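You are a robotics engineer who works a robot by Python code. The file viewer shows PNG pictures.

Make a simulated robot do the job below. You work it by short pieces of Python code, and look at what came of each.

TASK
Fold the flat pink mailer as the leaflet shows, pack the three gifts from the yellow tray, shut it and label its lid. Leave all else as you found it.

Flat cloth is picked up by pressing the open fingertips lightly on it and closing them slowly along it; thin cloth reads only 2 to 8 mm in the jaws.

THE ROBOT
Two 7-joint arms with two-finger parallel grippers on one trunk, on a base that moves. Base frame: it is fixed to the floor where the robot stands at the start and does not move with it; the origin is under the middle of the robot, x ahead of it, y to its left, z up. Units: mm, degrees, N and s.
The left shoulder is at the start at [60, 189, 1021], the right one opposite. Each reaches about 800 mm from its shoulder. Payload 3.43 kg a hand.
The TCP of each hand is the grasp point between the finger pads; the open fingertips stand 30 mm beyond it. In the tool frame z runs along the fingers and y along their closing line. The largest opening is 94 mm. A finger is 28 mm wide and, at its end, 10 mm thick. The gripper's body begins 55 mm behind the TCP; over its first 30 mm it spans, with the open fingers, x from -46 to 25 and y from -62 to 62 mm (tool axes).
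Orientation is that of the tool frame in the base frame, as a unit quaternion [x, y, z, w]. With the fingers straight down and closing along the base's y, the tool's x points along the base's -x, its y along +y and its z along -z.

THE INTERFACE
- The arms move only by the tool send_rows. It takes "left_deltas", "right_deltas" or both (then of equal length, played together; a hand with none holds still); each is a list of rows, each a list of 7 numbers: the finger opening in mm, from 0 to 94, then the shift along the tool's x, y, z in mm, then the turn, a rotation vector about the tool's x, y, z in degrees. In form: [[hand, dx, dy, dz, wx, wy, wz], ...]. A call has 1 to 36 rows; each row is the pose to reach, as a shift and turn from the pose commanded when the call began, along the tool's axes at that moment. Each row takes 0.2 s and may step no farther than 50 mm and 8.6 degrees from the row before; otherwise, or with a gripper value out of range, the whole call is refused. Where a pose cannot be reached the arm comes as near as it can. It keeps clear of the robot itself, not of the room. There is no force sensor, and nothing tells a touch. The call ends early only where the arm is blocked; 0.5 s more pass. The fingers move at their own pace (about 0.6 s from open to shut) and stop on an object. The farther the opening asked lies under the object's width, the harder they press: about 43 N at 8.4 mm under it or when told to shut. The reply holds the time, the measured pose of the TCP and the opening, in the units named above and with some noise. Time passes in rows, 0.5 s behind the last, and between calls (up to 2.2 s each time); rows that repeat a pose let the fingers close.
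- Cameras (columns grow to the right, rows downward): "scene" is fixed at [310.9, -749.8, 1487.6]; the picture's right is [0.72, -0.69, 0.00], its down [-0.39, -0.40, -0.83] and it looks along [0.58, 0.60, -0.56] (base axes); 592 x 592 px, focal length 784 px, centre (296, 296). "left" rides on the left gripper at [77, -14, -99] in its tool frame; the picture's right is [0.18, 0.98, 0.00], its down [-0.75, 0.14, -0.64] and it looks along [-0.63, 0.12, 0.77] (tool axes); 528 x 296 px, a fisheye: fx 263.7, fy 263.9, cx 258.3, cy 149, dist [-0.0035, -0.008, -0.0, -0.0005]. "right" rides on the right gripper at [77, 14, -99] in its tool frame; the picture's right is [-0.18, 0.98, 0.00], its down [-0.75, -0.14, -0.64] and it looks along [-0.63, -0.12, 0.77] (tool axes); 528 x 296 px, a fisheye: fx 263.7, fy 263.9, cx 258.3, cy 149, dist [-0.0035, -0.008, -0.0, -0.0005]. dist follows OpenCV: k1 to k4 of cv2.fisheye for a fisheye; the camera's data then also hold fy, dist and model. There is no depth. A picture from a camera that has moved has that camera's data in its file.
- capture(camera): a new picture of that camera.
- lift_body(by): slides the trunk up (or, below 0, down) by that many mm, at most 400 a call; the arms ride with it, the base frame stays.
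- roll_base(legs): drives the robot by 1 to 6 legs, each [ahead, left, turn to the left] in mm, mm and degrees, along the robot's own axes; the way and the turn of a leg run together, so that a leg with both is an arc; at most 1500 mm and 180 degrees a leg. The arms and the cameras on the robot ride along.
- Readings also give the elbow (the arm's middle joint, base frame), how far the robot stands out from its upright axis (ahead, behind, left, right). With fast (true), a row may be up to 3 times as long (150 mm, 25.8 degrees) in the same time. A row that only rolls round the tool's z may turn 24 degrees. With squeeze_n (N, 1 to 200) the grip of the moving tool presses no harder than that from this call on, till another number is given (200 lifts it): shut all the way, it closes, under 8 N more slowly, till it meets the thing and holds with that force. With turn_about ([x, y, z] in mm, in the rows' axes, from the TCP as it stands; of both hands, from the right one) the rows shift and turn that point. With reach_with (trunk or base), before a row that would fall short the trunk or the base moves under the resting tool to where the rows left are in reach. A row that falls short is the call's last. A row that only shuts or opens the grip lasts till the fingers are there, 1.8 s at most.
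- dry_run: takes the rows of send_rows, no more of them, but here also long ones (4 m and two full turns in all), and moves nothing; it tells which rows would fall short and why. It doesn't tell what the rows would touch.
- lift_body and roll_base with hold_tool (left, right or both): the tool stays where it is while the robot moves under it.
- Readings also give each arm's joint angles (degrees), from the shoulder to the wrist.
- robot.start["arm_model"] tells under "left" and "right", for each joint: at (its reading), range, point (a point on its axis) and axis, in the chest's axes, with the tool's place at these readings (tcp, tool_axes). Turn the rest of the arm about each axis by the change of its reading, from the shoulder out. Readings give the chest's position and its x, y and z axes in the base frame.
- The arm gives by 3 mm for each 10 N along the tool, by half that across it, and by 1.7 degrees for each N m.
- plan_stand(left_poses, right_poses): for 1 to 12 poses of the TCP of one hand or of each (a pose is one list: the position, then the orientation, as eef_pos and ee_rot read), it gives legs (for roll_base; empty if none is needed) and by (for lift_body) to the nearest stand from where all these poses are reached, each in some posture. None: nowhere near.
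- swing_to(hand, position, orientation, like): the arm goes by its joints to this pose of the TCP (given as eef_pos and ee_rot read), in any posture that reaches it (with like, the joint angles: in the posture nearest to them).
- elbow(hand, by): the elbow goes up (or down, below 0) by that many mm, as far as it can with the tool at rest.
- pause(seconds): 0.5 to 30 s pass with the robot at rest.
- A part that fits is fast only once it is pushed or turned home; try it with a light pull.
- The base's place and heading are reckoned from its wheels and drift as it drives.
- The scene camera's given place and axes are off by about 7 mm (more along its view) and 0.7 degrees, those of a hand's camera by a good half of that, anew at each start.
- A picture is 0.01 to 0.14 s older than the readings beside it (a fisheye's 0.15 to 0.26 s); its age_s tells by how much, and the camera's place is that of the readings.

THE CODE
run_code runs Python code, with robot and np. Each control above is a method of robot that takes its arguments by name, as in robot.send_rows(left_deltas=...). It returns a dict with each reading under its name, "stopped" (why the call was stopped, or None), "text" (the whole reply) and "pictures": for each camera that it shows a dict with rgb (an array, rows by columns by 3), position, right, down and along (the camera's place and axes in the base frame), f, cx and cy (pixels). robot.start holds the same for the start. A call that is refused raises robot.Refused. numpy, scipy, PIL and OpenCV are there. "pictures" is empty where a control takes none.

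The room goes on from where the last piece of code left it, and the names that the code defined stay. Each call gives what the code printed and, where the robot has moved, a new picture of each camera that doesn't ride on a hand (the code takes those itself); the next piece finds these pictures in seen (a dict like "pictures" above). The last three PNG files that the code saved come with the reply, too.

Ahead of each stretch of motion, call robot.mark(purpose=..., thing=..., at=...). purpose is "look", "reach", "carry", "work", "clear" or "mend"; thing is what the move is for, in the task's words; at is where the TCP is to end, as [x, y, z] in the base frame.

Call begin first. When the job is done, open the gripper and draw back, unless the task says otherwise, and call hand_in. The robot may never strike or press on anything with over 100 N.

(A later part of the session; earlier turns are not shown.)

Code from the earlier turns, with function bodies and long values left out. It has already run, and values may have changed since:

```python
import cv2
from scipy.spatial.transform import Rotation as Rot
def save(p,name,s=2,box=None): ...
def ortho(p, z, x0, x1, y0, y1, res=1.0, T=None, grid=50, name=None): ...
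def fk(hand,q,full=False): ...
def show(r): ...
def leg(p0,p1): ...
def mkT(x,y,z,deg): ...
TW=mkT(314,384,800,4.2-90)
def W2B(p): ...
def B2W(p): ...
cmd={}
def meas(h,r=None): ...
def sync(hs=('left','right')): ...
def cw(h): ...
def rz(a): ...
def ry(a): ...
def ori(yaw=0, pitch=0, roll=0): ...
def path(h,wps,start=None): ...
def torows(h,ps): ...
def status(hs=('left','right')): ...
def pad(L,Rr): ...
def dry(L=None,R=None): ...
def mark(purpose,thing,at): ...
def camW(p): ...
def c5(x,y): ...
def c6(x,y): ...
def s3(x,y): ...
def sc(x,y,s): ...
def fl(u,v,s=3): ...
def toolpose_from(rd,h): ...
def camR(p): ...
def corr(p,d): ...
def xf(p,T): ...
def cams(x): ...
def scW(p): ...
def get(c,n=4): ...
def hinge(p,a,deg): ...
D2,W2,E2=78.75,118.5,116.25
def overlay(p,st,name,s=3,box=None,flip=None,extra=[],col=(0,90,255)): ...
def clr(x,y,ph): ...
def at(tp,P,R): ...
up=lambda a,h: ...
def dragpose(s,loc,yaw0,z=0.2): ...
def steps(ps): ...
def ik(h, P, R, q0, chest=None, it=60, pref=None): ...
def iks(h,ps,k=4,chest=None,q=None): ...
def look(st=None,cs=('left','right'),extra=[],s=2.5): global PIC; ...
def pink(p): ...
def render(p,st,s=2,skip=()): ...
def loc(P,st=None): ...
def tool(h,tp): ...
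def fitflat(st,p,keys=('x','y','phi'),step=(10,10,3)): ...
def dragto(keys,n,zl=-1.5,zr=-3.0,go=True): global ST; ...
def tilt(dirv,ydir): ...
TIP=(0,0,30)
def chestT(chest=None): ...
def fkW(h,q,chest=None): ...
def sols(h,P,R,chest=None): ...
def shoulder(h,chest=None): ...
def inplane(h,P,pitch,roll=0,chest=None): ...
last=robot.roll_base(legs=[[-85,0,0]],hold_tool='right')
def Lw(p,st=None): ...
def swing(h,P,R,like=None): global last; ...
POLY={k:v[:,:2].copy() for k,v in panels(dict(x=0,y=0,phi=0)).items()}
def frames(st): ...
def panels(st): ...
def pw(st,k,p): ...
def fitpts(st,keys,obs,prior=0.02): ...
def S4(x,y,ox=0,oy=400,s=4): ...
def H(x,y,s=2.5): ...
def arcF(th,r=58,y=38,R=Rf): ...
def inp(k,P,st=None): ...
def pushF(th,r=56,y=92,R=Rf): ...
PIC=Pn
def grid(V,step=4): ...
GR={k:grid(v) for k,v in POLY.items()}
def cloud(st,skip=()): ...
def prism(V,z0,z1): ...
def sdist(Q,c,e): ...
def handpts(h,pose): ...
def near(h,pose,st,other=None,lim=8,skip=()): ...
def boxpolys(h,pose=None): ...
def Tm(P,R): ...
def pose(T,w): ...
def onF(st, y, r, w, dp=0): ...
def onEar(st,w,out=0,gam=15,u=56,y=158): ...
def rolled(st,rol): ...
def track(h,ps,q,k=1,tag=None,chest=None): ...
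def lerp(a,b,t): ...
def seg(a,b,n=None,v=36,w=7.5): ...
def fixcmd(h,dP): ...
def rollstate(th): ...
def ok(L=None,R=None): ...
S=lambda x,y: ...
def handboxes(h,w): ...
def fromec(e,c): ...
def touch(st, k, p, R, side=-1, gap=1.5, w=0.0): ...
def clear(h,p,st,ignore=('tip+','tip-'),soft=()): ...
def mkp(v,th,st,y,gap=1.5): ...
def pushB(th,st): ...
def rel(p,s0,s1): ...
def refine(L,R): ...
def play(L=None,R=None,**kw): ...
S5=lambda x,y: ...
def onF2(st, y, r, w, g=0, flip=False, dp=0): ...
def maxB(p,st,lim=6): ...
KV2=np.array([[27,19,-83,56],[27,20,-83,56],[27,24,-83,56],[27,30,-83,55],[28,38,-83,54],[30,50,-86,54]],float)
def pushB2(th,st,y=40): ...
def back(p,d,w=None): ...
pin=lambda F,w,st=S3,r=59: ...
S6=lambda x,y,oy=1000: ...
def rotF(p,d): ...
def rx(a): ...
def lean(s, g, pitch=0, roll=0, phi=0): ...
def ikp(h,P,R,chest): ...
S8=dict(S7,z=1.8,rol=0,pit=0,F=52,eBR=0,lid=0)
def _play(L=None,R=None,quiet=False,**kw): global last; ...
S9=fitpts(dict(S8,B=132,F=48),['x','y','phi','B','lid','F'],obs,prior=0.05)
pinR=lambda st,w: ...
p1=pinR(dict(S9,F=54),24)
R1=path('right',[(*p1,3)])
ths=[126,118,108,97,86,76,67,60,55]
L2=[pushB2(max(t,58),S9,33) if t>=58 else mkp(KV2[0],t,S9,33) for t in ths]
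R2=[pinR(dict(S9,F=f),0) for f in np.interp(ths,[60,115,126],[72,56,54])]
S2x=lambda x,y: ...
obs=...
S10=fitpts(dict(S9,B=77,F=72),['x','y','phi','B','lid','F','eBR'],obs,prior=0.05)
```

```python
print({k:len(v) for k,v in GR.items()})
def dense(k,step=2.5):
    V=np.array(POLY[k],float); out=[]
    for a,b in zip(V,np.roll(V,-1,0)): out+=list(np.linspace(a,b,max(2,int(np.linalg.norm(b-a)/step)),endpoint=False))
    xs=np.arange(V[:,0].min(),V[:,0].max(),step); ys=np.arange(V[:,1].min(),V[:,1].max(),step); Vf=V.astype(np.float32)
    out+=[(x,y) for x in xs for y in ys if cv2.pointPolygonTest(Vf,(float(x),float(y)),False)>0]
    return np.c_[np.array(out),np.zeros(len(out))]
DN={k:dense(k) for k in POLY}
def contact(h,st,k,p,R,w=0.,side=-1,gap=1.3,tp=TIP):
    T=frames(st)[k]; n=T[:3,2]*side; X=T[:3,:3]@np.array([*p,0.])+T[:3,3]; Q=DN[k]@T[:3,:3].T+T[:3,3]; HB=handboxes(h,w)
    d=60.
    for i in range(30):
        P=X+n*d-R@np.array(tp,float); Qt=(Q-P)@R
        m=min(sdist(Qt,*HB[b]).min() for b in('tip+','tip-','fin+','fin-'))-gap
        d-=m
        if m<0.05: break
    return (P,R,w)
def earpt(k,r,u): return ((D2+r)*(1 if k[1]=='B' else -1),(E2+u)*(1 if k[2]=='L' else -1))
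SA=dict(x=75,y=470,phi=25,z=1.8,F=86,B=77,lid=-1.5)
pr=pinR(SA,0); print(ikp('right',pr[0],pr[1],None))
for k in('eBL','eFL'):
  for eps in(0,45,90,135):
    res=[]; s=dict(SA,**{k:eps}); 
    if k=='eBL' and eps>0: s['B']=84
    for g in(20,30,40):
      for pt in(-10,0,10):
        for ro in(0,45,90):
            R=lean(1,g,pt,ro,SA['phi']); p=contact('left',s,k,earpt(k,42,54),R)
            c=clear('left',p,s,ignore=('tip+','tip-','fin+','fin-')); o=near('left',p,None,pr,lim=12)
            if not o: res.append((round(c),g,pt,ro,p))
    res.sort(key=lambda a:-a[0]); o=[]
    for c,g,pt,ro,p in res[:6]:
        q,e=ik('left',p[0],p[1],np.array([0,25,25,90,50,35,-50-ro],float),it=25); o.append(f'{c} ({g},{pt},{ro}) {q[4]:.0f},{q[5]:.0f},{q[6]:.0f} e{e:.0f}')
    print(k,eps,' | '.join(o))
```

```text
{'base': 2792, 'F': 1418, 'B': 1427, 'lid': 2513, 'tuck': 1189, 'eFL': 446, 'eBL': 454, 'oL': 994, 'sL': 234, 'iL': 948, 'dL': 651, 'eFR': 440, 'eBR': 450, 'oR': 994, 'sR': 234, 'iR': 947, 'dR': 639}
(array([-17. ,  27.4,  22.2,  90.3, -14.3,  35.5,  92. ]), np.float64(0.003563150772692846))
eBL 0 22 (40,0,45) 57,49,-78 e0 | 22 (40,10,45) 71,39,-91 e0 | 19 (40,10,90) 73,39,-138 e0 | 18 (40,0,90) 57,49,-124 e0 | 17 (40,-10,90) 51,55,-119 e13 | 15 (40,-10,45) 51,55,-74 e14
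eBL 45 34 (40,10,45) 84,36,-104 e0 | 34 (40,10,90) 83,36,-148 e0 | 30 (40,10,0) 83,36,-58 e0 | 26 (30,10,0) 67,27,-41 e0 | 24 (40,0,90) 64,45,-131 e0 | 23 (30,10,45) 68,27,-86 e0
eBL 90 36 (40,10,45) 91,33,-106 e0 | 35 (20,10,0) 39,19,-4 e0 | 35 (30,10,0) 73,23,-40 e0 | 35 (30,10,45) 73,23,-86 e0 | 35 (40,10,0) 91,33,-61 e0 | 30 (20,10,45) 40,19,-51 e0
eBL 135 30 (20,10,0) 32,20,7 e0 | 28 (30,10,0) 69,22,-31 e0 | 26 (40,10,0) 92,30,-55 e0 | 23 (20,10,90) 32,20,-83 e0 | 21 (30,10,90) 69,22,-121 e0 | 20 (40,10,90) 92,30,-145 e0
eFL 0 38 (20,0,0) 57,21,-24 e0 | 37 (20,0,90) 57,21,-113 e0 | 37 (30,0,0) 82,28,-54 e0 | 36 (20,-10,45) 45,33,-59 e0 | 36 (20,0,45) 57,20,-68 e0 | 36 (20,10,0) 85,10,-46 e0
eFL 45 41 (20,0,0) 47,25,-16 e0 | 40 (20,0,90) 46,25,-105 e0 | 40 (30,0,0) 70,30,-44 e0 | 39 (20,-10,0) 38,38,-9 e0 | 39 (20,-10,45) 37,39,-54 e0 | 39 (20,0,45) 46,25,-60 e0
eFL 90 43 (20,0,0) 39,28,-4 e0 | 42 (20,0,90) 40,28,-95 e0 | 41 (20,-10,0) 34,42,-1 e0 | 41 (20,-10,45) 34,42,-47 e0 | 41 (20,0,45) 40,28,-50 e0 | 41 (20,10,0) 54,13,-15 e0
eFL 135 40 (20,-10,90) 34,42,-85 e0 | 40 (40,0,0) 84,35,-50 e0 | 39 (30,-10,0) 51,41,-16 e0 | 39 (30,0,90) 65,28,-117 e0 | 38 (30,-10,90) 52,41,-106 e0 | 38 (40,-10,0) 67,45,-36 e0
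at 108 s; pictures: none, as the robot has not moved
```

```python
def carry(h,s0,s1,n,mid=None):
    # the hand keeps its present hold on the front wall while the blank goes from s0 to s1
    p0=cw(h); G=np.linalg.inv(frames(s0)['F'])@Tm(p0[0],p0[1]); out=[]; sts=[]
    for t in np.arange(1,n+1)/n:
        u=t*t*(3-2*t)*0.3+t*0.7; s=lerp(s0,s1,u)
        if mid: s=mid(s,u)
        sts.append(s); out.append(pose(frames(s)['F']@G,p0[2]))
    return out,sts
S10=dict(S10,eBR=0,B=75.5); SA=dict(S10,x=75,y=470,phi=25,F=85)
R1,sts=carry('right',S10,SA,9,lambda s,u:dict(s,F=70.7+(85-70.7)*min(1,u*1.6)))
Pl,Rl,_=cw('left'); Rfree=Rot.from_rotvec(Rl[:,1]*0).as_matrix()@fromec((-0.25,0.72,0.62),Rl[:,0])
L1=path('left',[((110,600,105),None,0,4),((140,745,150),Rfree,0,5)])
print([near('left',p,s,lim=15) for p,s in zip(L1,sts)]); iks('left',L1,3); iks('right',R1,3); print(ok(L1,R1),steps([cw('right')]+R1))
RB0=lean(1,38,6,30,25); ppre=(at(TIP,Lw((132,205,95),SA),RB0),RB0,0)
qa=ik('left',L1[-1][0],L1[-1][1],np.array(last['left_joint angles']))[0]; qb=ik('left',ppre[0],ppre[1],np.array([0,25,25,90,60,40,-70.]))[0]; print(qa.round(),qb.round())
for t in np.linspace(0,1,9):
    P,R=fkW('left',qa+(qb-qa)*t); print(P.round(),near('left',(P,R,0),SA,R1[-1],lim=25))
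```

```text
['', '', '', '', '', '', '', '', '']
left 2 [103. 567.  91.] [  11.   45.   30.   66. -101.  -74.  -57.] 0.0
left 5 [122. 658. 123.] [  20.   44.   25.   61. -114.  -76.  -47.] 0.0
left 8 [140. 745. 150.] [  25.   45.   23.   48. -127.  -77.  -36.] 0.0
right 2 [ 68. 267.  60.] [ 5. 31. 19. 88. 12. 29. 15.] 0.0
right 5 [ 41. 336.  61.] [ -8.  30.  19.  91. -10.  33.  65.] 0.0
right 8 [ 19. 394.  61.] [-17.  29.  18.  93. -15.  35.  93.] 0.0
True (np.float64(24.959823301749612), np.float64(6.886747151397345))
[  25.   43.   28.   43. -128.  -78.  -34.] [ 21.  31.  19.  83.  53.  49. -59.]
[140. 745. 150.] 
[210. 753. 193.] 
[256. 796. 225.] 
[269. 857. 229.] 
[248. 905. 201.] 
[205. 916. 153.] 
[156. 881. 109.] 
[117. 810.  93.] 
[ 97. 727. 118.]
at 108 s; pictures: scene
```

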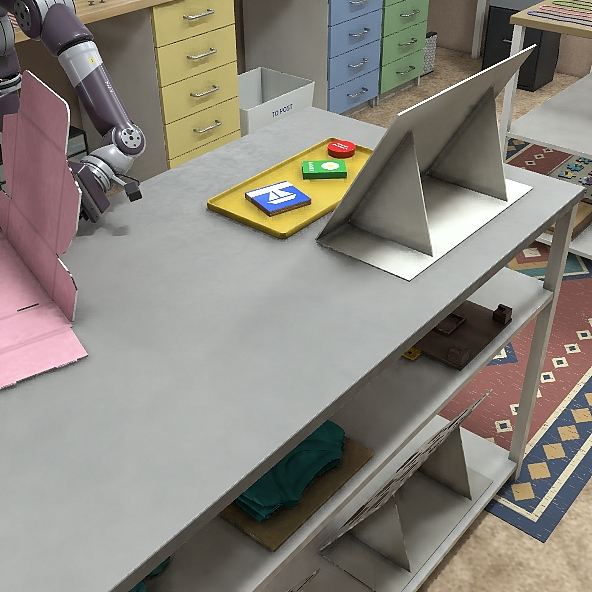

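```python
mark('carry','pink mailer',R1[-1][0])
if play(L1,R1):
    mark('reach','left back ear of the mailer',ppre[0]); swing('left',ppre[0],ppre[1],like=qb)
    look(SA,cs=('scene','left','right'))
```

```text
left at [139.8 746.  151.7] err [-0.2  1.   1.7] rot err [-0.1 -0.   0. ] w 0.0 q [25.3, 42.9, 28.5, 43.6, -127.6, -77.8, -34.4]
right at [ 20.4 395.3  61.8] err [1.8 1.6 0.9] rot err [-0.2 -0.2  0. ] w 6.9 q [-17.4, 30.0, 16.7, 94.0, -15.2, 34.9, 93.2]
chest [-463.7  496.6  229.9] t 110.5
None
left at [ 96.3 727.  119.7] err [-1.1  0.1  1.2] rot err [-0.2  0.1  0.1] w 0.0 q [21.1, 26.4, 29.8, 75.5, 51.7, 49.9, -57.3]
right at [ 20.9 393.9  60.2] err [ 2.3  0.2 -0.7] rot err [-0.4 -0.4 -0.1] w 6.9 q [-17.5, 24.6, 28.3, 86.1, -14.8, 36.4, 92.9]
chest [-461.8  496.4  232.2] t 114.2
at 114 s; pictures: scene, s.png, l.png, r.png
```

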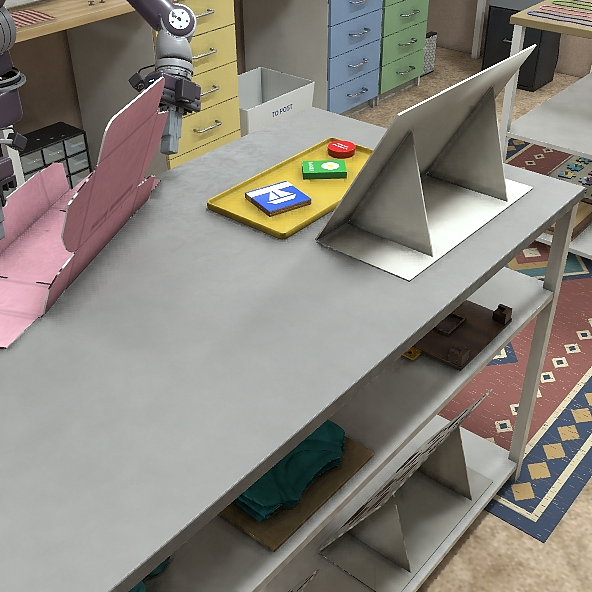

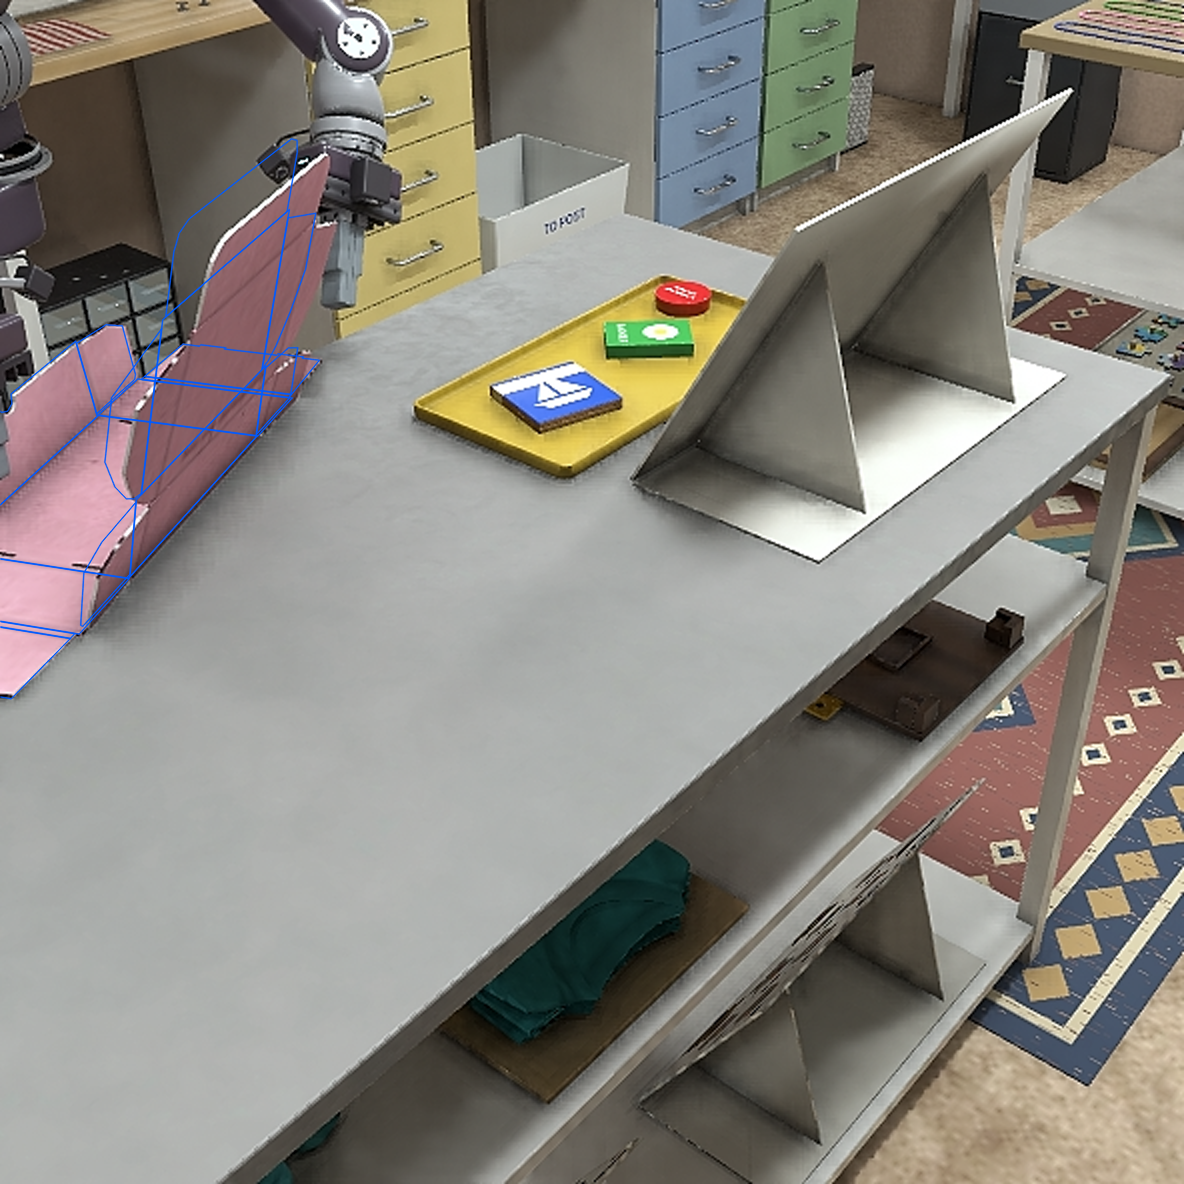

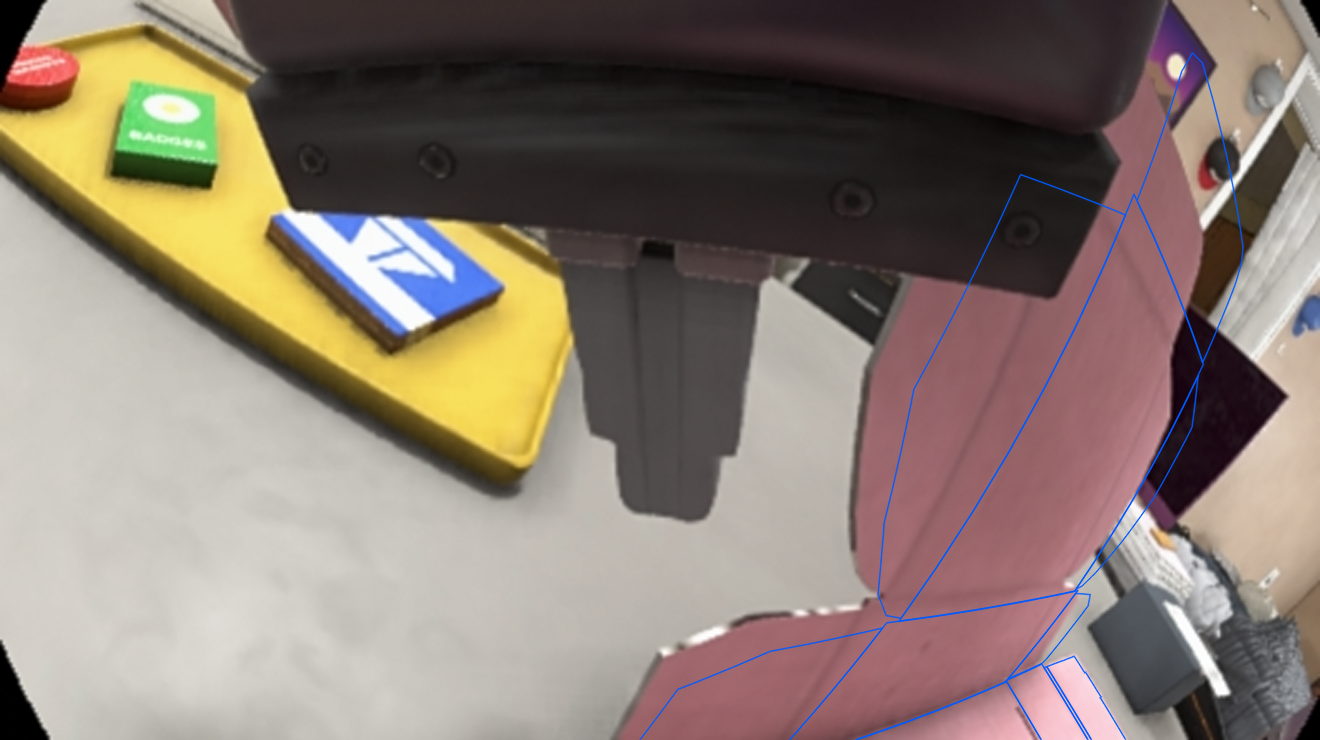

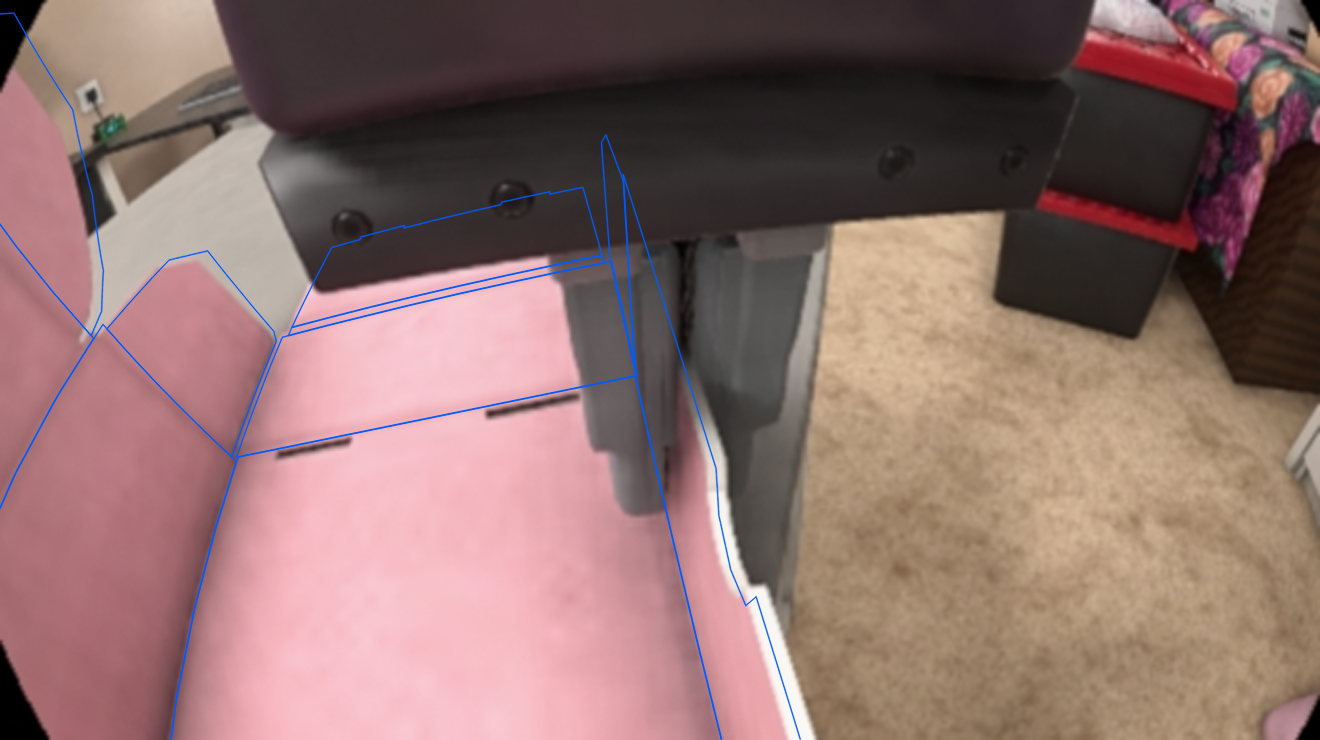

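```python
GP1=dict(PIC)
obs=[('scene','iR',(73,-275.5),S2x(8,696)),('scene','base',(55,-112.3),S2x(110,568)),('scene','base',(28,-112.3),S2x(73,564)),('scene','tuck',(374,94),S2x(326,157)),('scene','dL',(278,175),S2x(336,226)),('scene','iL',(73,275.5),S2x(321,361)),
('scene','B',(153.7,-110),S2x(146,503)),('scene','eFL',(-135,191.5),S2x(123,326)),
('left','eBL',(135,191.5),H(660,655)),('left','B',(153.7,110),H(878,600)),('left','B',(153.7,-110),H(1068,583)),
('right','F',(-153.7,11),H(758,588)),('right','eBR',(135,-191.5),H(200,262)),('right','B',(153.7,-112),H(83,342)),
('right','base',(55,-112.3),H(278,455)),('right','base',(28,-112.3),H(351,441)),('right','base',(-28,-112.3),H(486,414))]
SA=fitpts(dict(SA,B=69),['x','y','phi','B','lid','F','eBR','eBL'],obs,prior=0.05)
def earpath(h,st,k,eps,Rs,r=42,u=54,Bs=None):
    out=[]; sts=[]
    for i,(e,R) in enumerate(zip(eps,Rs)):
        s=dict(st,**{k:e})
        if Bs is not None: s['B']=Bs[i]
        uu=u[i] if np.ndim(u) else u
        out.append(contact(h,s,k,earpt(k,r,uu),R)); sts.append(s)
    return out,sts
eps=[-12,0,14,30,46,62,78,94,108,120,130,136]
Bs=np.interp(eps,[0,14,60,100,136],[SA['B'],SA['B']+5,SA['B']+9,SA['B']+11,SA['B']+11])
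Rs=[lean(1,np.interp(e,[0,136],[39,32]),np.interp(e,[0,136],[6,8]),np.interp(e,[0,136],[32,8]),SA['phi']) for e in eps]
Le,sts=earpath('left',SA,'eBL',eps,Rs,Bs=Bs,u=np.interp(eps,[0,50],[50,54]))
L1=seg(cw('left'),Le[0],3)+Le[1:]
for p,s in zip(L1,[SA]*2+sts): print(s.get('eBL'),loc(p[0]+p[1]@TIP,SA).round(),near('left',p,s,cw('right'),lim=10))
iks('left',L1,3); print(ok(L1))
```

```text
{'x': 76.6, 'y': 468.9, 'phi': 24.7, 'z': 1.8, 'F': 83.8, 'rol': 0, 'pit': 0, 'B': 68.2, 'lid': 1.0, 'oL': 0, 'oR': 0, 'eBR': -1.7, 'dR': 0, 'eBL': -2.6} res [2.  3.5 1.  2.1 1.7 0.3 2.4 0.5 0.5 0.3 1.6 0.2 1.5 2.2 2.  3.  1.6]
-2.6 [133. 191.  71.] 
-2.6 [137. 174.  47.] 
-12 [140. 157.  23.] fin+/eBL:9 tip-/eBL:10 fin-/eBL:1 body/dL:1
0 [127. 166.  28.] tip-/eBL:8 fin-/eBL:1
14 [104. 172.  38.] tip-/eBL:6 fin-/eBL:2
30 [ 79. 170.  45.] tip+/eBL:10 tip-/eBL:2 fin-/eBL:4
46 [ 62. 165.  49.] tip-/eBL:2 fin-/eBL:9
62 [ 47. 153.  52.] tip-/eBL:2
78 [ 38. 137.  53.] tip+/eBL:10 tip-/eBL:1
94 [ 33. 124.  54.] tip+/eBL:9 tip-/eBL:2
108 [ 32. 112.  53.] tip+/eBL:8 tip-/eBL:2
120 [ 34. 102.  53.] tip+/eBL:7 tip-/eBL:2
130 [37. 93. 53.] tip+/eBL:6 tip-/eBL:2
136 [39. 88. 52.] tip+/eBL:5 tip-/eBL:2
left 2 [127. 686.  46.] [ 15.  40.  25.  74.  61.  43. -66.] 0.0
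left 5 [ 67. 671.  69.] [ 15.  30.  23.  95.  68.  38. -70.] 0.0
left 8 [ 43. 623.  78.] [  7.  27.  18. 106.  75.  31. -64.] 0.0
left 11 [ 54. 588.  78.] [  1.  28.  15. 105.  73.  26. -49.] 0.0
left 13 [ 65. 578.  77.] [ -1.  30.  16. 102.  69.  25. -41.] 0.0
True
at 114 s; pictures: scene
```

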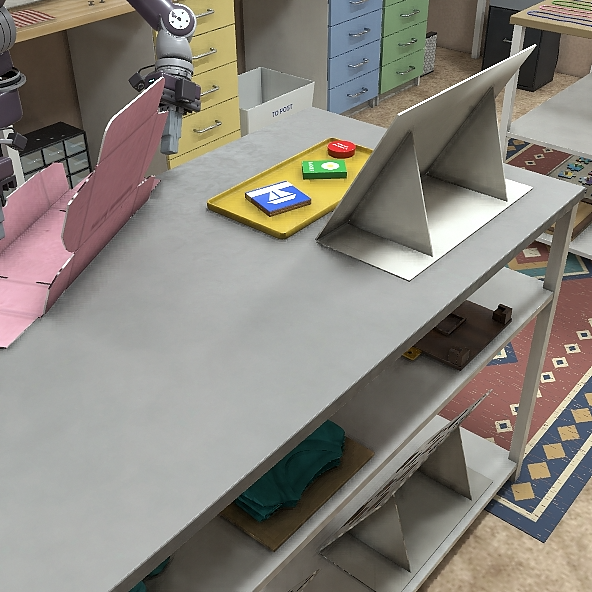

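```python
def earpath(h,st,k,eps,Rs,r,u,Bs=None,wall='B'):
    out=[]; sts=[]
    for i,(e,R) in enumerate(zip(eps,Rs)):
        s=dict(st,**{k:e})
        if Bs is not None: s[wall]=Bs[i]
        out.append(contact(h,s,k,earpt(k,r[i],u[i]),R)); sts.append(s)
    return out,sts
eps=[-10,0,14,30,46,62,78,94,108,120,129,135]; B0=67
Bs=B0+np.interp(eps,[0,14,45,90,136],[0,4,8,3,-2])
Rs=[lean(1,np.interp(e,[0,136],[43,32]),np.interp(e,[0,136],[4,8]),np.interp(e,[0,136],[40,10]),SA['phi']) for e in eps]
Le,sts=earpath('left',SA,'eBL',eps,Rs,np.interp(eps,[0,120],[42,28]),np.interp(eps,[0,50],[58,55]),Bs)
L1=seg(cw('left'),Le[0],3)+Le[1:]
bad=[near('left',p,s,cw('right'),lim=7,skip=('eBL',)) for p,s in zip(L1,[dict(SA,B=B0)]*2+sts)]; print(bad)
print([loc(p[0]+p[1]@TIP,SA).round().tolist() for p in L1])
iks('left',L1,3)
if not any(bad) and ok(L1):
    mark('work','left back ear of the mailer',L1[-1][0]); play(L1); look(sts[-1],cs=('scene','left'))
```

```text
['', '', '', '', '', '', '', '', '', '', '', '', '', '']
[[132.0, 194.0, 71.0], [135.0, 180.0, 47.0], [137.0, 167.0, 23.0], [124.0, 174.0, 28.0], [97.0, 176.0, 38.0], [76.0, 173.0, 43.0], [59.0, 165.0, 45.0], [48.0, 152.0, 48.0], [40.0, 138.0, 49.0], [37.0, 125.0, 50.0], [38.0, 111.0, 50.0], [40.0, 100.0, 49.0], [44.0, 92.0, 48.0], [47.0, 86.0, 47.0]]
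left 2 [121. 696.  45.] [ 18.  42.  26.  72.  63.  48. -78.] 0.0
left 5 [ 63. 674.  66.] [ 17.  31.  23.  94.  70.  42. -80.] 0.0
left 8 [ 45. 626.  73.] [  8.  28.  18. 105.  76.  33. -71.] 0.0
left 11 [ 61. 590.  74.] [  1.  30.  16. 103.  73.  27. -52.] 0.0
left 13 [ 73. 580.  73.] [ -1.  31.  16.  99.  69.  26. -42.] 0.0
left at [ 71.8 578.8  72.1] err [-1.  -0.9 -0.5] rot err [-0.   0.2  0.1] w 0.0 q [-0.9, 22.8, 31.7, 89.1, 63.0, 26.8, -35.8]
right at [ 20.9 393.6  60.1] err [ 2.3 -0.1 -0.8] rot err [-0.4 -0.4 -0.2] w 6.9 q [-17.5, 24.6, 28.3, 86.1, -14.9, 36.5, 93.1]
chest [-461.8  496.1  232.1] t 117.5
at 118 s; pictures: scene, s.png, l.png
```

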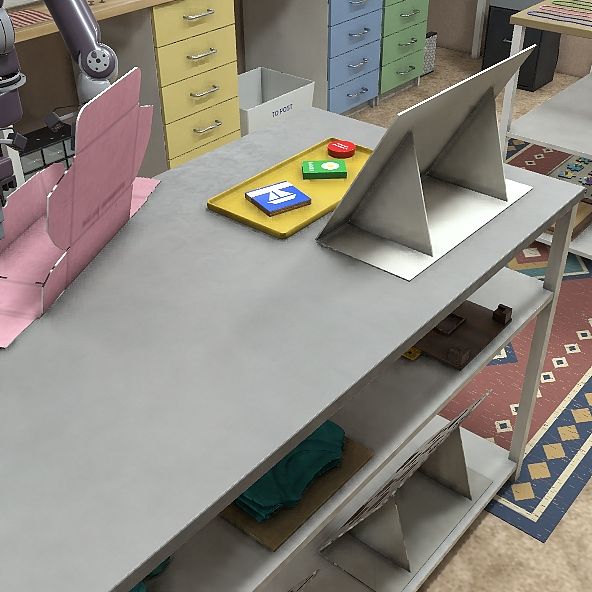

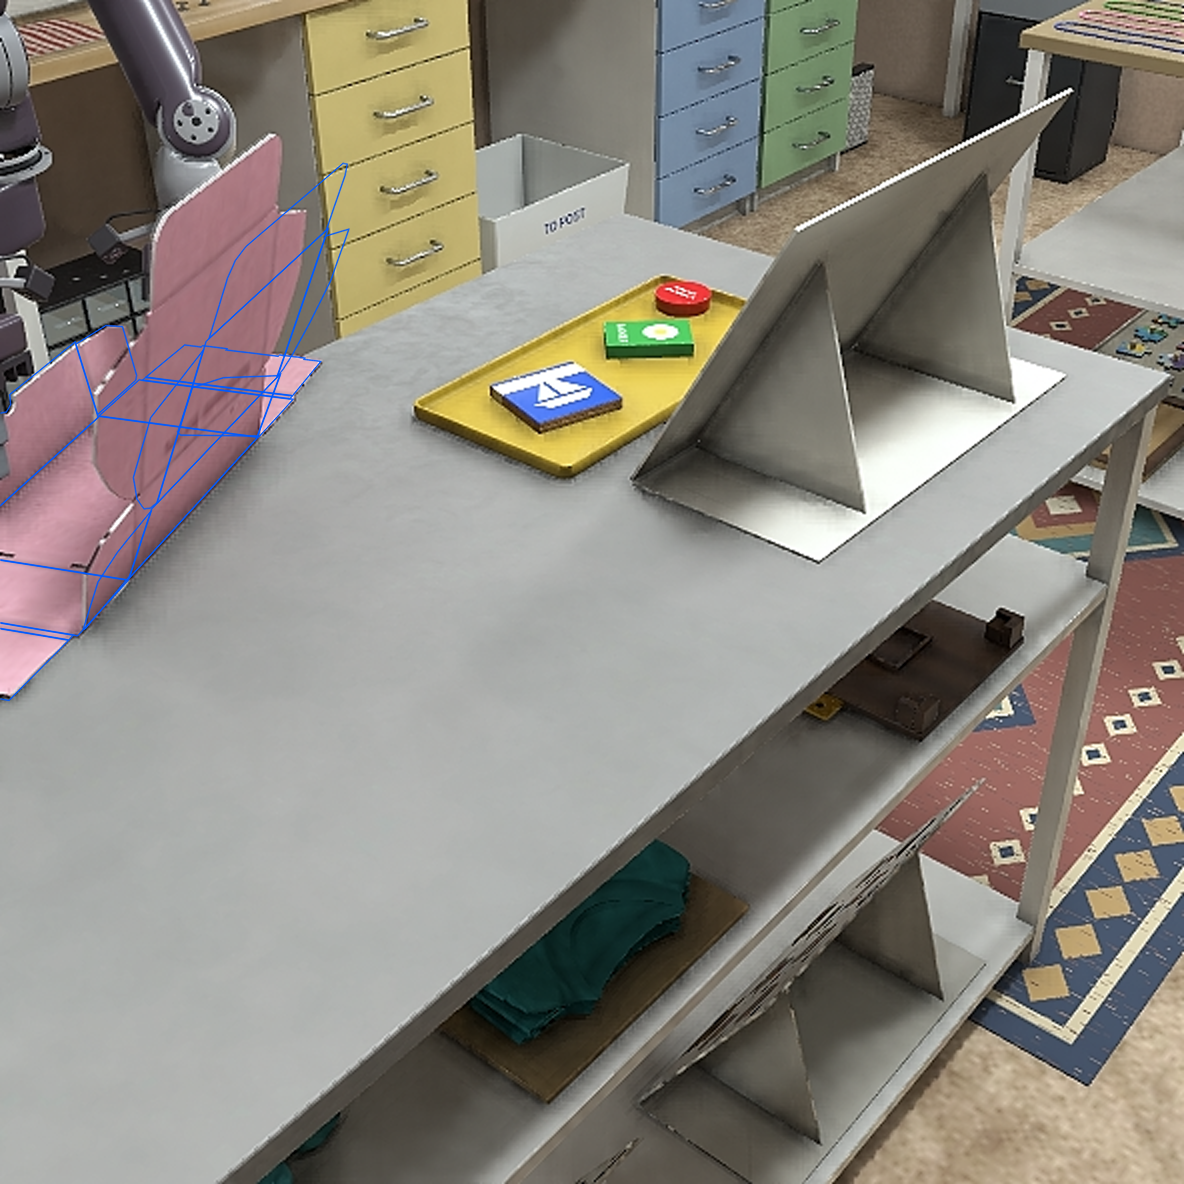

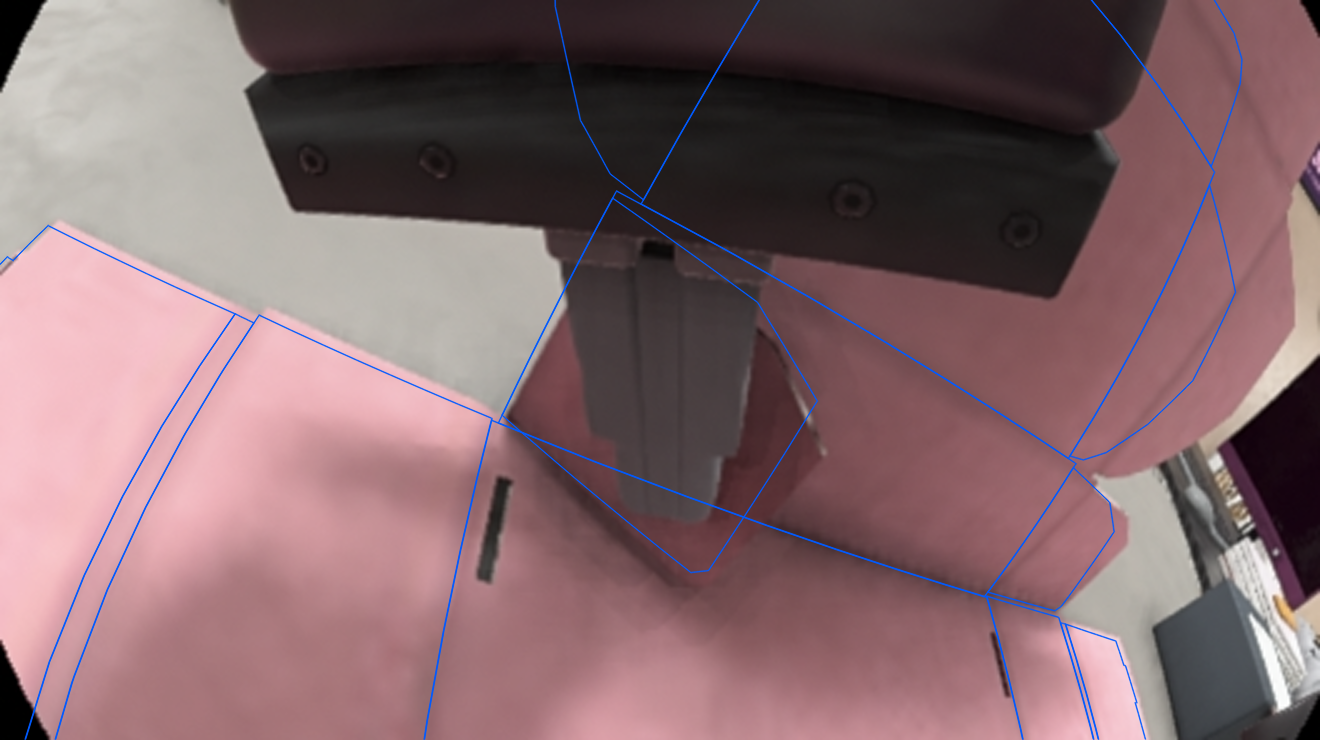

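```python
obs=[('scene','tuck',(374,94),S2x(273,135)),('scene','dL',(278,175),S2x(306,211)),('scene','iL',(73,275.5),S2x(321,361)),('scene','iR',(73,-275.5),S2x(8,696)),('scene','eBR',(135,-191.5),S2x(85,571)),
('left','eBL',(135,191.5),H(823,455)),('left','eBL',(83,190),H(688,590)),('left','B',(153.7,-110),H(1095,475)),('left','base',(55,112.3),H(504,479)),('left','base',(28,112.3),H(484,582)),('left','iL',(73,275.5),H(56,222)),('left','base',(55,-112.3),H(993,633))]
s=fitpts(dict(SA,B=79,eBL=133),['x','y','phi','B','lid','eBL'],obs,prior=0.05)
eps=[142,150,158,165]; Bs=np.interp(eps,[135,165],[s['B'],s['B']-7])
Rs=[lean(1,np.interp(e,[135,165],[32,30]),np.interp(e,[135,165],[8,12]),np.interp(e,[135,165],[10,0]),SA['phi']) for e in eps]
Le,sts=earpath('left',s,'eBL',eps,Rs,[28]*4,[55]*4,Bs)
for p,t in zip(Le,sts): print(loc(p[0]+p[1]@TIP,SA).round(),near('left',p,dict(t,B=s['B']),cw('right'),lim=12,skip=('eBL',)))
iks('left',Le,2); SB=s
```

```text
{'x': 78.9, 'y': 468.7, 'phi': 24.6, 'z': 1.8, 'F': 83.8, 'rol': 0, 'pit': 0, 'B': 76.8, 'lid': 1.4, 'oL': 0, 'oR': 0, 'eBR': -1.7, 'dR': 0, 'eBL': 138.6} res [1.4 0.4 0.8 2.8 2.5 2.4 1.3 2.  3.5 4.  0.2 1.6]
[44. 81. 40.] 
[51. 74. 40.] 
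[59. 69. 39.] 
[66. 65. 37.] tip+/B:9 tip-/B:10 cam/hand:14
left 1 [ 81. 569.  65.] [ -3.  29.  22.  95.  68.  22. -35.] 0.0
left 3 [ 97. 566.  63.] [ -4.  33.  19.  93.  66.  20. -27.] 0.0
at 118 s; pictures: none, as the robot has not moved
```

```python
play(Le[:3]); look(sts[2],cs=('left',))
```

```text
left at [ 89.6 565.7  64.5] err [-0.1 -1.6  0.3] rot err [-0.4 -0.1 -0.2] w 0.0 q [-3.6, 26.4, 29.6, 87.6, 64.4, 22.1, -27.3]
right at [ 20.9 393.5  60. ] err [ 2.2 -0.2 -0.9] rot err [-0.4 -0.4 -0.2] w 6.9 q [-17.5, 24.6, 28.4, 86.1, -15.1, 36.4, 93.3]
chest [-461.8  496.   232.2] t 119.3
at 119 s; pictures: scene, l.png
```

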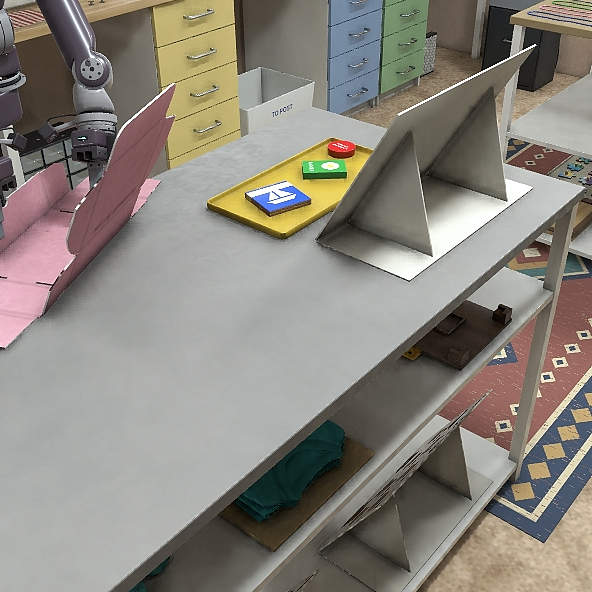

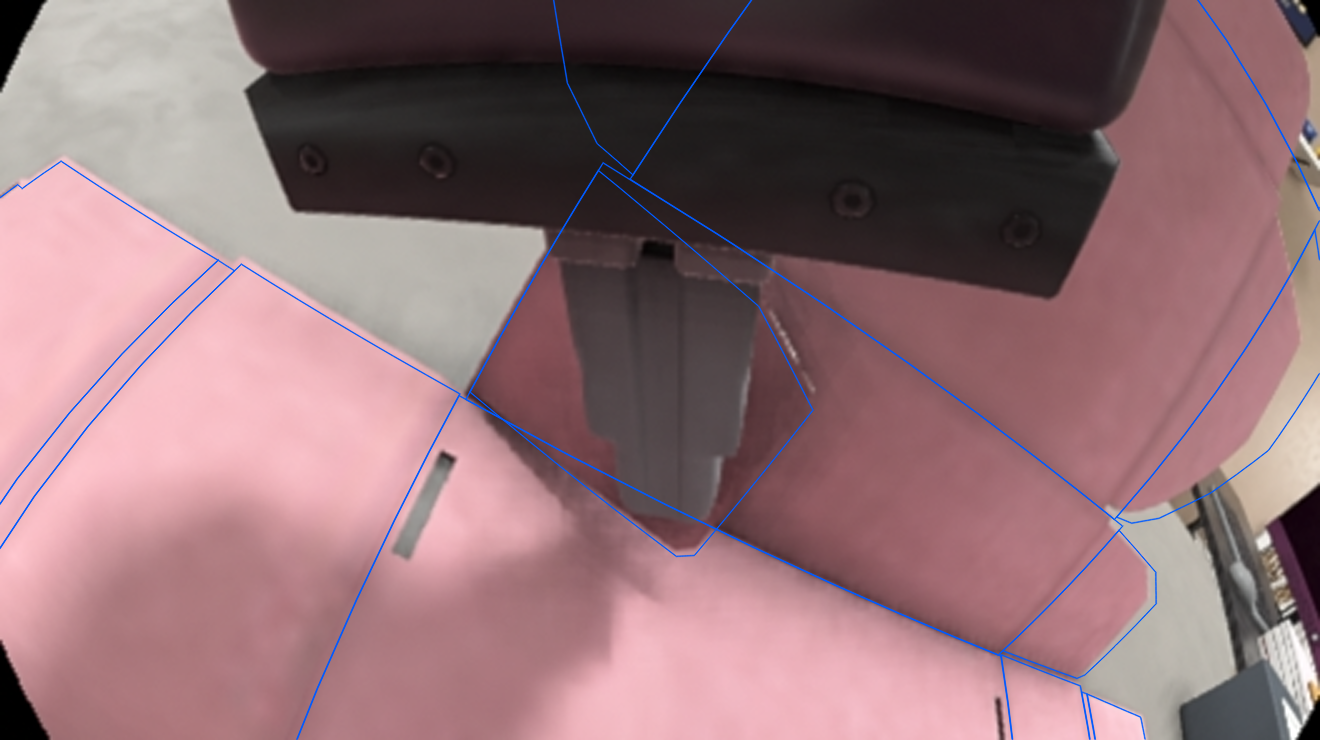

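```python
obs=[('scene','tuck',(374,94),(174,83.5)),('scene','iL',(73,275.5),(160,180)),('scene','iR',(73,-275.5),S2x(8,696)),
('left','eBL',(135,191.5),H(815,392)),('left','eBL',(83,190),H(685,549)),('left','B',(153.7,-110),H(1112,508)),('left','base',(55,112.3),H(448,454)),('left','base',(28,112.3),H(402,556)),('left','iL',(73,275.5),H(64,157)),('left','base',(55,-112.3),H(998,698))]
SB=fitpts(dict(SB,B=65,eBL=155),['x','y','phi','B','lid','eBL'],obs,prior=0.05)
ph=SB['phi']
eps=[163,169,150,128,106,88,72]; Bs=[62,59,62,64,65,65,65]
Rs=[lean(1,np.interp(e,[70,165],[36,31]),np.interp(e,[70,165],[4,12]),0,ph) for e in eps]
La,sa=earpath('left',SB,'eBL',eps,Rs,[28,28,30,32,36,40,44],[55]*7,Bs)
SC=dict(SB,eBL=82,B=65)
eps=[-12,2,18,36,54,72,90,108,125,140,153,163,170]
Rs=[lean(1,np.interp(e,[0,100,170],[26,34,42]),np.interp(e,[0,170],[0,-8]),np.interp(e,[0,90,170],[0,0,25]),ph) for e in eps]
Lb,sb=earpath('left',SC,'eFL',eps,Rs,np.interp(eps,[0,90],[48,40]),[55]*len(eps))
Rm=Lb[0][1]; tipat=lambda p,R,st=SC,w=0.:(at(TIP,Lw(p,st),R),R,w)
Lm=path('left',[(*tipat((-20,172,88),Rm),2),(*tipat((-80,178,92),Rm),2),(*tipat((-108,176,76),Rm),1),(*Lb[0],1)],La[-1])
for p,s,k in [(p,s,'eBL') for p,s in zip(La,sa)]+[(p,SC,'') for p in Lm]+[(p,s,'eFL') for p,s in zip(Lb[1:],sb[1:])]:
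    print(k,s.get(k),loc(p[0]+p[1]@TIP,SC).round(),near('left',p,s,cw('right'),lim=8,skip=(k,)))
L1=La+Lm+Lb[1:]; iks('left',L1,4); print(len(L1),ok(L1))
```

```text
{'x': 79.1, 'y': 470.0, 'phi': 24.4, 'z': 1.8, 'F': 83.8, 'rol': 0, 'pit': 0, 'B': 67.0, 'lid': -1.7, 'oL': 0, 'oR': 0, 'eBR': -1.7, 'dR': 0, 'eBL': 156.7} res [2.  1.9 2.5 1.7 0.4 2.5 3.8 4.1 0.4 1.7]
eBL 163 [68. 67. 39.] 
eBL 169 [74. 65. 37.] cam/hand:18
eBL 150 [59. 75. 46.] 
eBL 128 [47. 92. 53.] 
eBL 106 [ 43. 112.  58.] 
eBL 88 [ 46. 129.  61.] 
eBL 72 [ 54. 146.  62.] 
 None [ 17. 159.  75.] 
 None [-20. 172.  88.] 
 None [-50. 175.  90.] 
 None [-80. 178.  92.] 
 None [-108.  176.   76.] 
 None [-115.  166.   46.] 
eFL 2 [-99. 172.  48.] 
eFL 18 [-84. 174.  48.] 
eFL 36 [-66. 171.  48.] 
eFL 54 [-49. 162.  49.] 
eFL 72 [-36. 146.  48.] 
eFL 90 [-28. 126.  48.] 
eFL 108 [-28. 110.  48.] 
eFL 125 [-31.  96.  47.] 
eFL 140 [-37.  84.  47.] 
eFL 153 [-44.  74.  46.] 
eFL 163 [-51.  68.  45.] body/hand:15
eFL 170 [-57.  65.  44.] body/hand:11
left 3 [ 73. 586.  78.] [  0.  28.  20.  98.  70.  26. -34.] 0.0
left 7 [ 21. 635. 101.] [  9.  24.  15. 107.  56.  35. -29.] 0.0
left 11 [-97. 598. 103.] [  1.  11.  12. 134.  65.  26. -35.] 0.0
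left 15 [-57. 612.  75.] [  6.  22.  11. 125.  68.  30. -43.] 0.0
left 19 [  4. 575.  72.] [  3.  28.  16. 108.  65.  38. -40.] 0.0
left 23 [ -0. 531.  67.] [ -1.  29.  19. 106.  76.  41. -66.] 0.0
left 24 [ -4. 526.  67.] [ -2.  30.  19. 107.  78.  42. -69.] 0.0
25 True
at 119 s; pictures: scene
```

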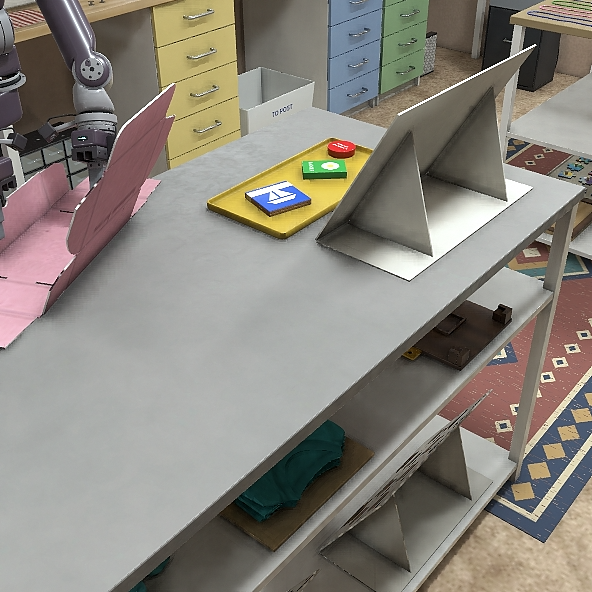

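```python
def hd(pl,pr):
    Q=np.concatenate(list(handpts('right',pr).values())); Qt=(Q-pl[0])@pl[1]
    return min(sdist(Qt,*b).min() for b in handboxes('left',pl[2]).values())
s=dict(SC,eFL=170); best=[]
for g in(42,48,52):
  for pt in(-15,-8,0):
    for ro in(0,25,50,75):
        p=contact('left',s,'eFL',earpt('eFL',40,55),lean(1,g,pt,ro,ph)); q,e=ik('left',p[0],p[1],np.array([0,30,19,106,78,42,-45.-ro]),it=20)
        best.append((round(hd(p,cw('right'))),g,pt,ro,round(q[5]),round(e),near('left',p,s,lim=6,skip=('eFL',))))
for b in sorted(best,reverse=True)[:14]: print(b)
```

```text
(34, 52, -15, 75, 55, 0, '')
(31, 52, -8, 75, 50, 0, '')
(31, 52, -15, 25, 55, 0, '')
(29, 52, 0, 75, 47, 0, '')
(29, 48, -15, 75, 52, 0, '')
(28, 52, -15, 50, 55, 0, '')
(28, 52, -15, 0, 55, 0, '')
(27, 52, -8, 50, 50, 0, '')
(27, 52, -8, 25, 50, 0, '')
(26, 52, -8, 0, 50, 0, '')
(25, 52, 0, 50, 47, 0, '')
(25, 52, 0, 0, 47, 0, '')
(25, 48, -15, 25, 52, 0, '')
(24, 48, -8, 75, 46, 0, '')
at 119 s; pictures: none, as the robot has not moved
```

```python
Rs=[lean(1,np.interp(e,[0,100,165],[26,40,50]),np.interp(e,[0,170],[0,-7]),0,ph) for e in eps]
Lb,sb=earpath('left',SC,'eFL',eps,Rs,np.interp(eps,[0,90],[48,40]),[55]*len(eps))
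bad=[near('left',p,s,cw('right'),lim=7,skip=('eFL',)) for p,s in zip(Lb,sb)]; print(bad)
if not any(bad) and ok(La+Lm+Lb[1:]):
    mark('work','left back ear of the mailer',La[1][0]); play(La[:2],quiet=True)
    mark('work','left front ear of the mailer',Lb[-1][0]); play(La[2:]+Lm+Lb[1:]); look(sb[-1],cs=('scene','left','right'))
```

```text
['', '', '', '', '', '', '', '', '', '', '', '', '']
left at [ -8.5 526.   63.3] err [-1.  -0.8 -0. ] rot err [0.2 0.1 0.1] w 0.0 q [0.9, 17.1, 46.0, 92.5, 84.8, 47.8, -51.9]
right at [ 20.8 393.4  60. ] err [ 2.1 -0.3 -0.9] rot err [-0.3 -0.3 -0.1] w 6.9 q [-17.4, 24.1, 29.8, 85.0, -14.7, 36.6, 92.7]
chest [-463.7  494.9  233.8] t 125.2
at 125 s; pictures: scene, s.png, l.png, r.png
```

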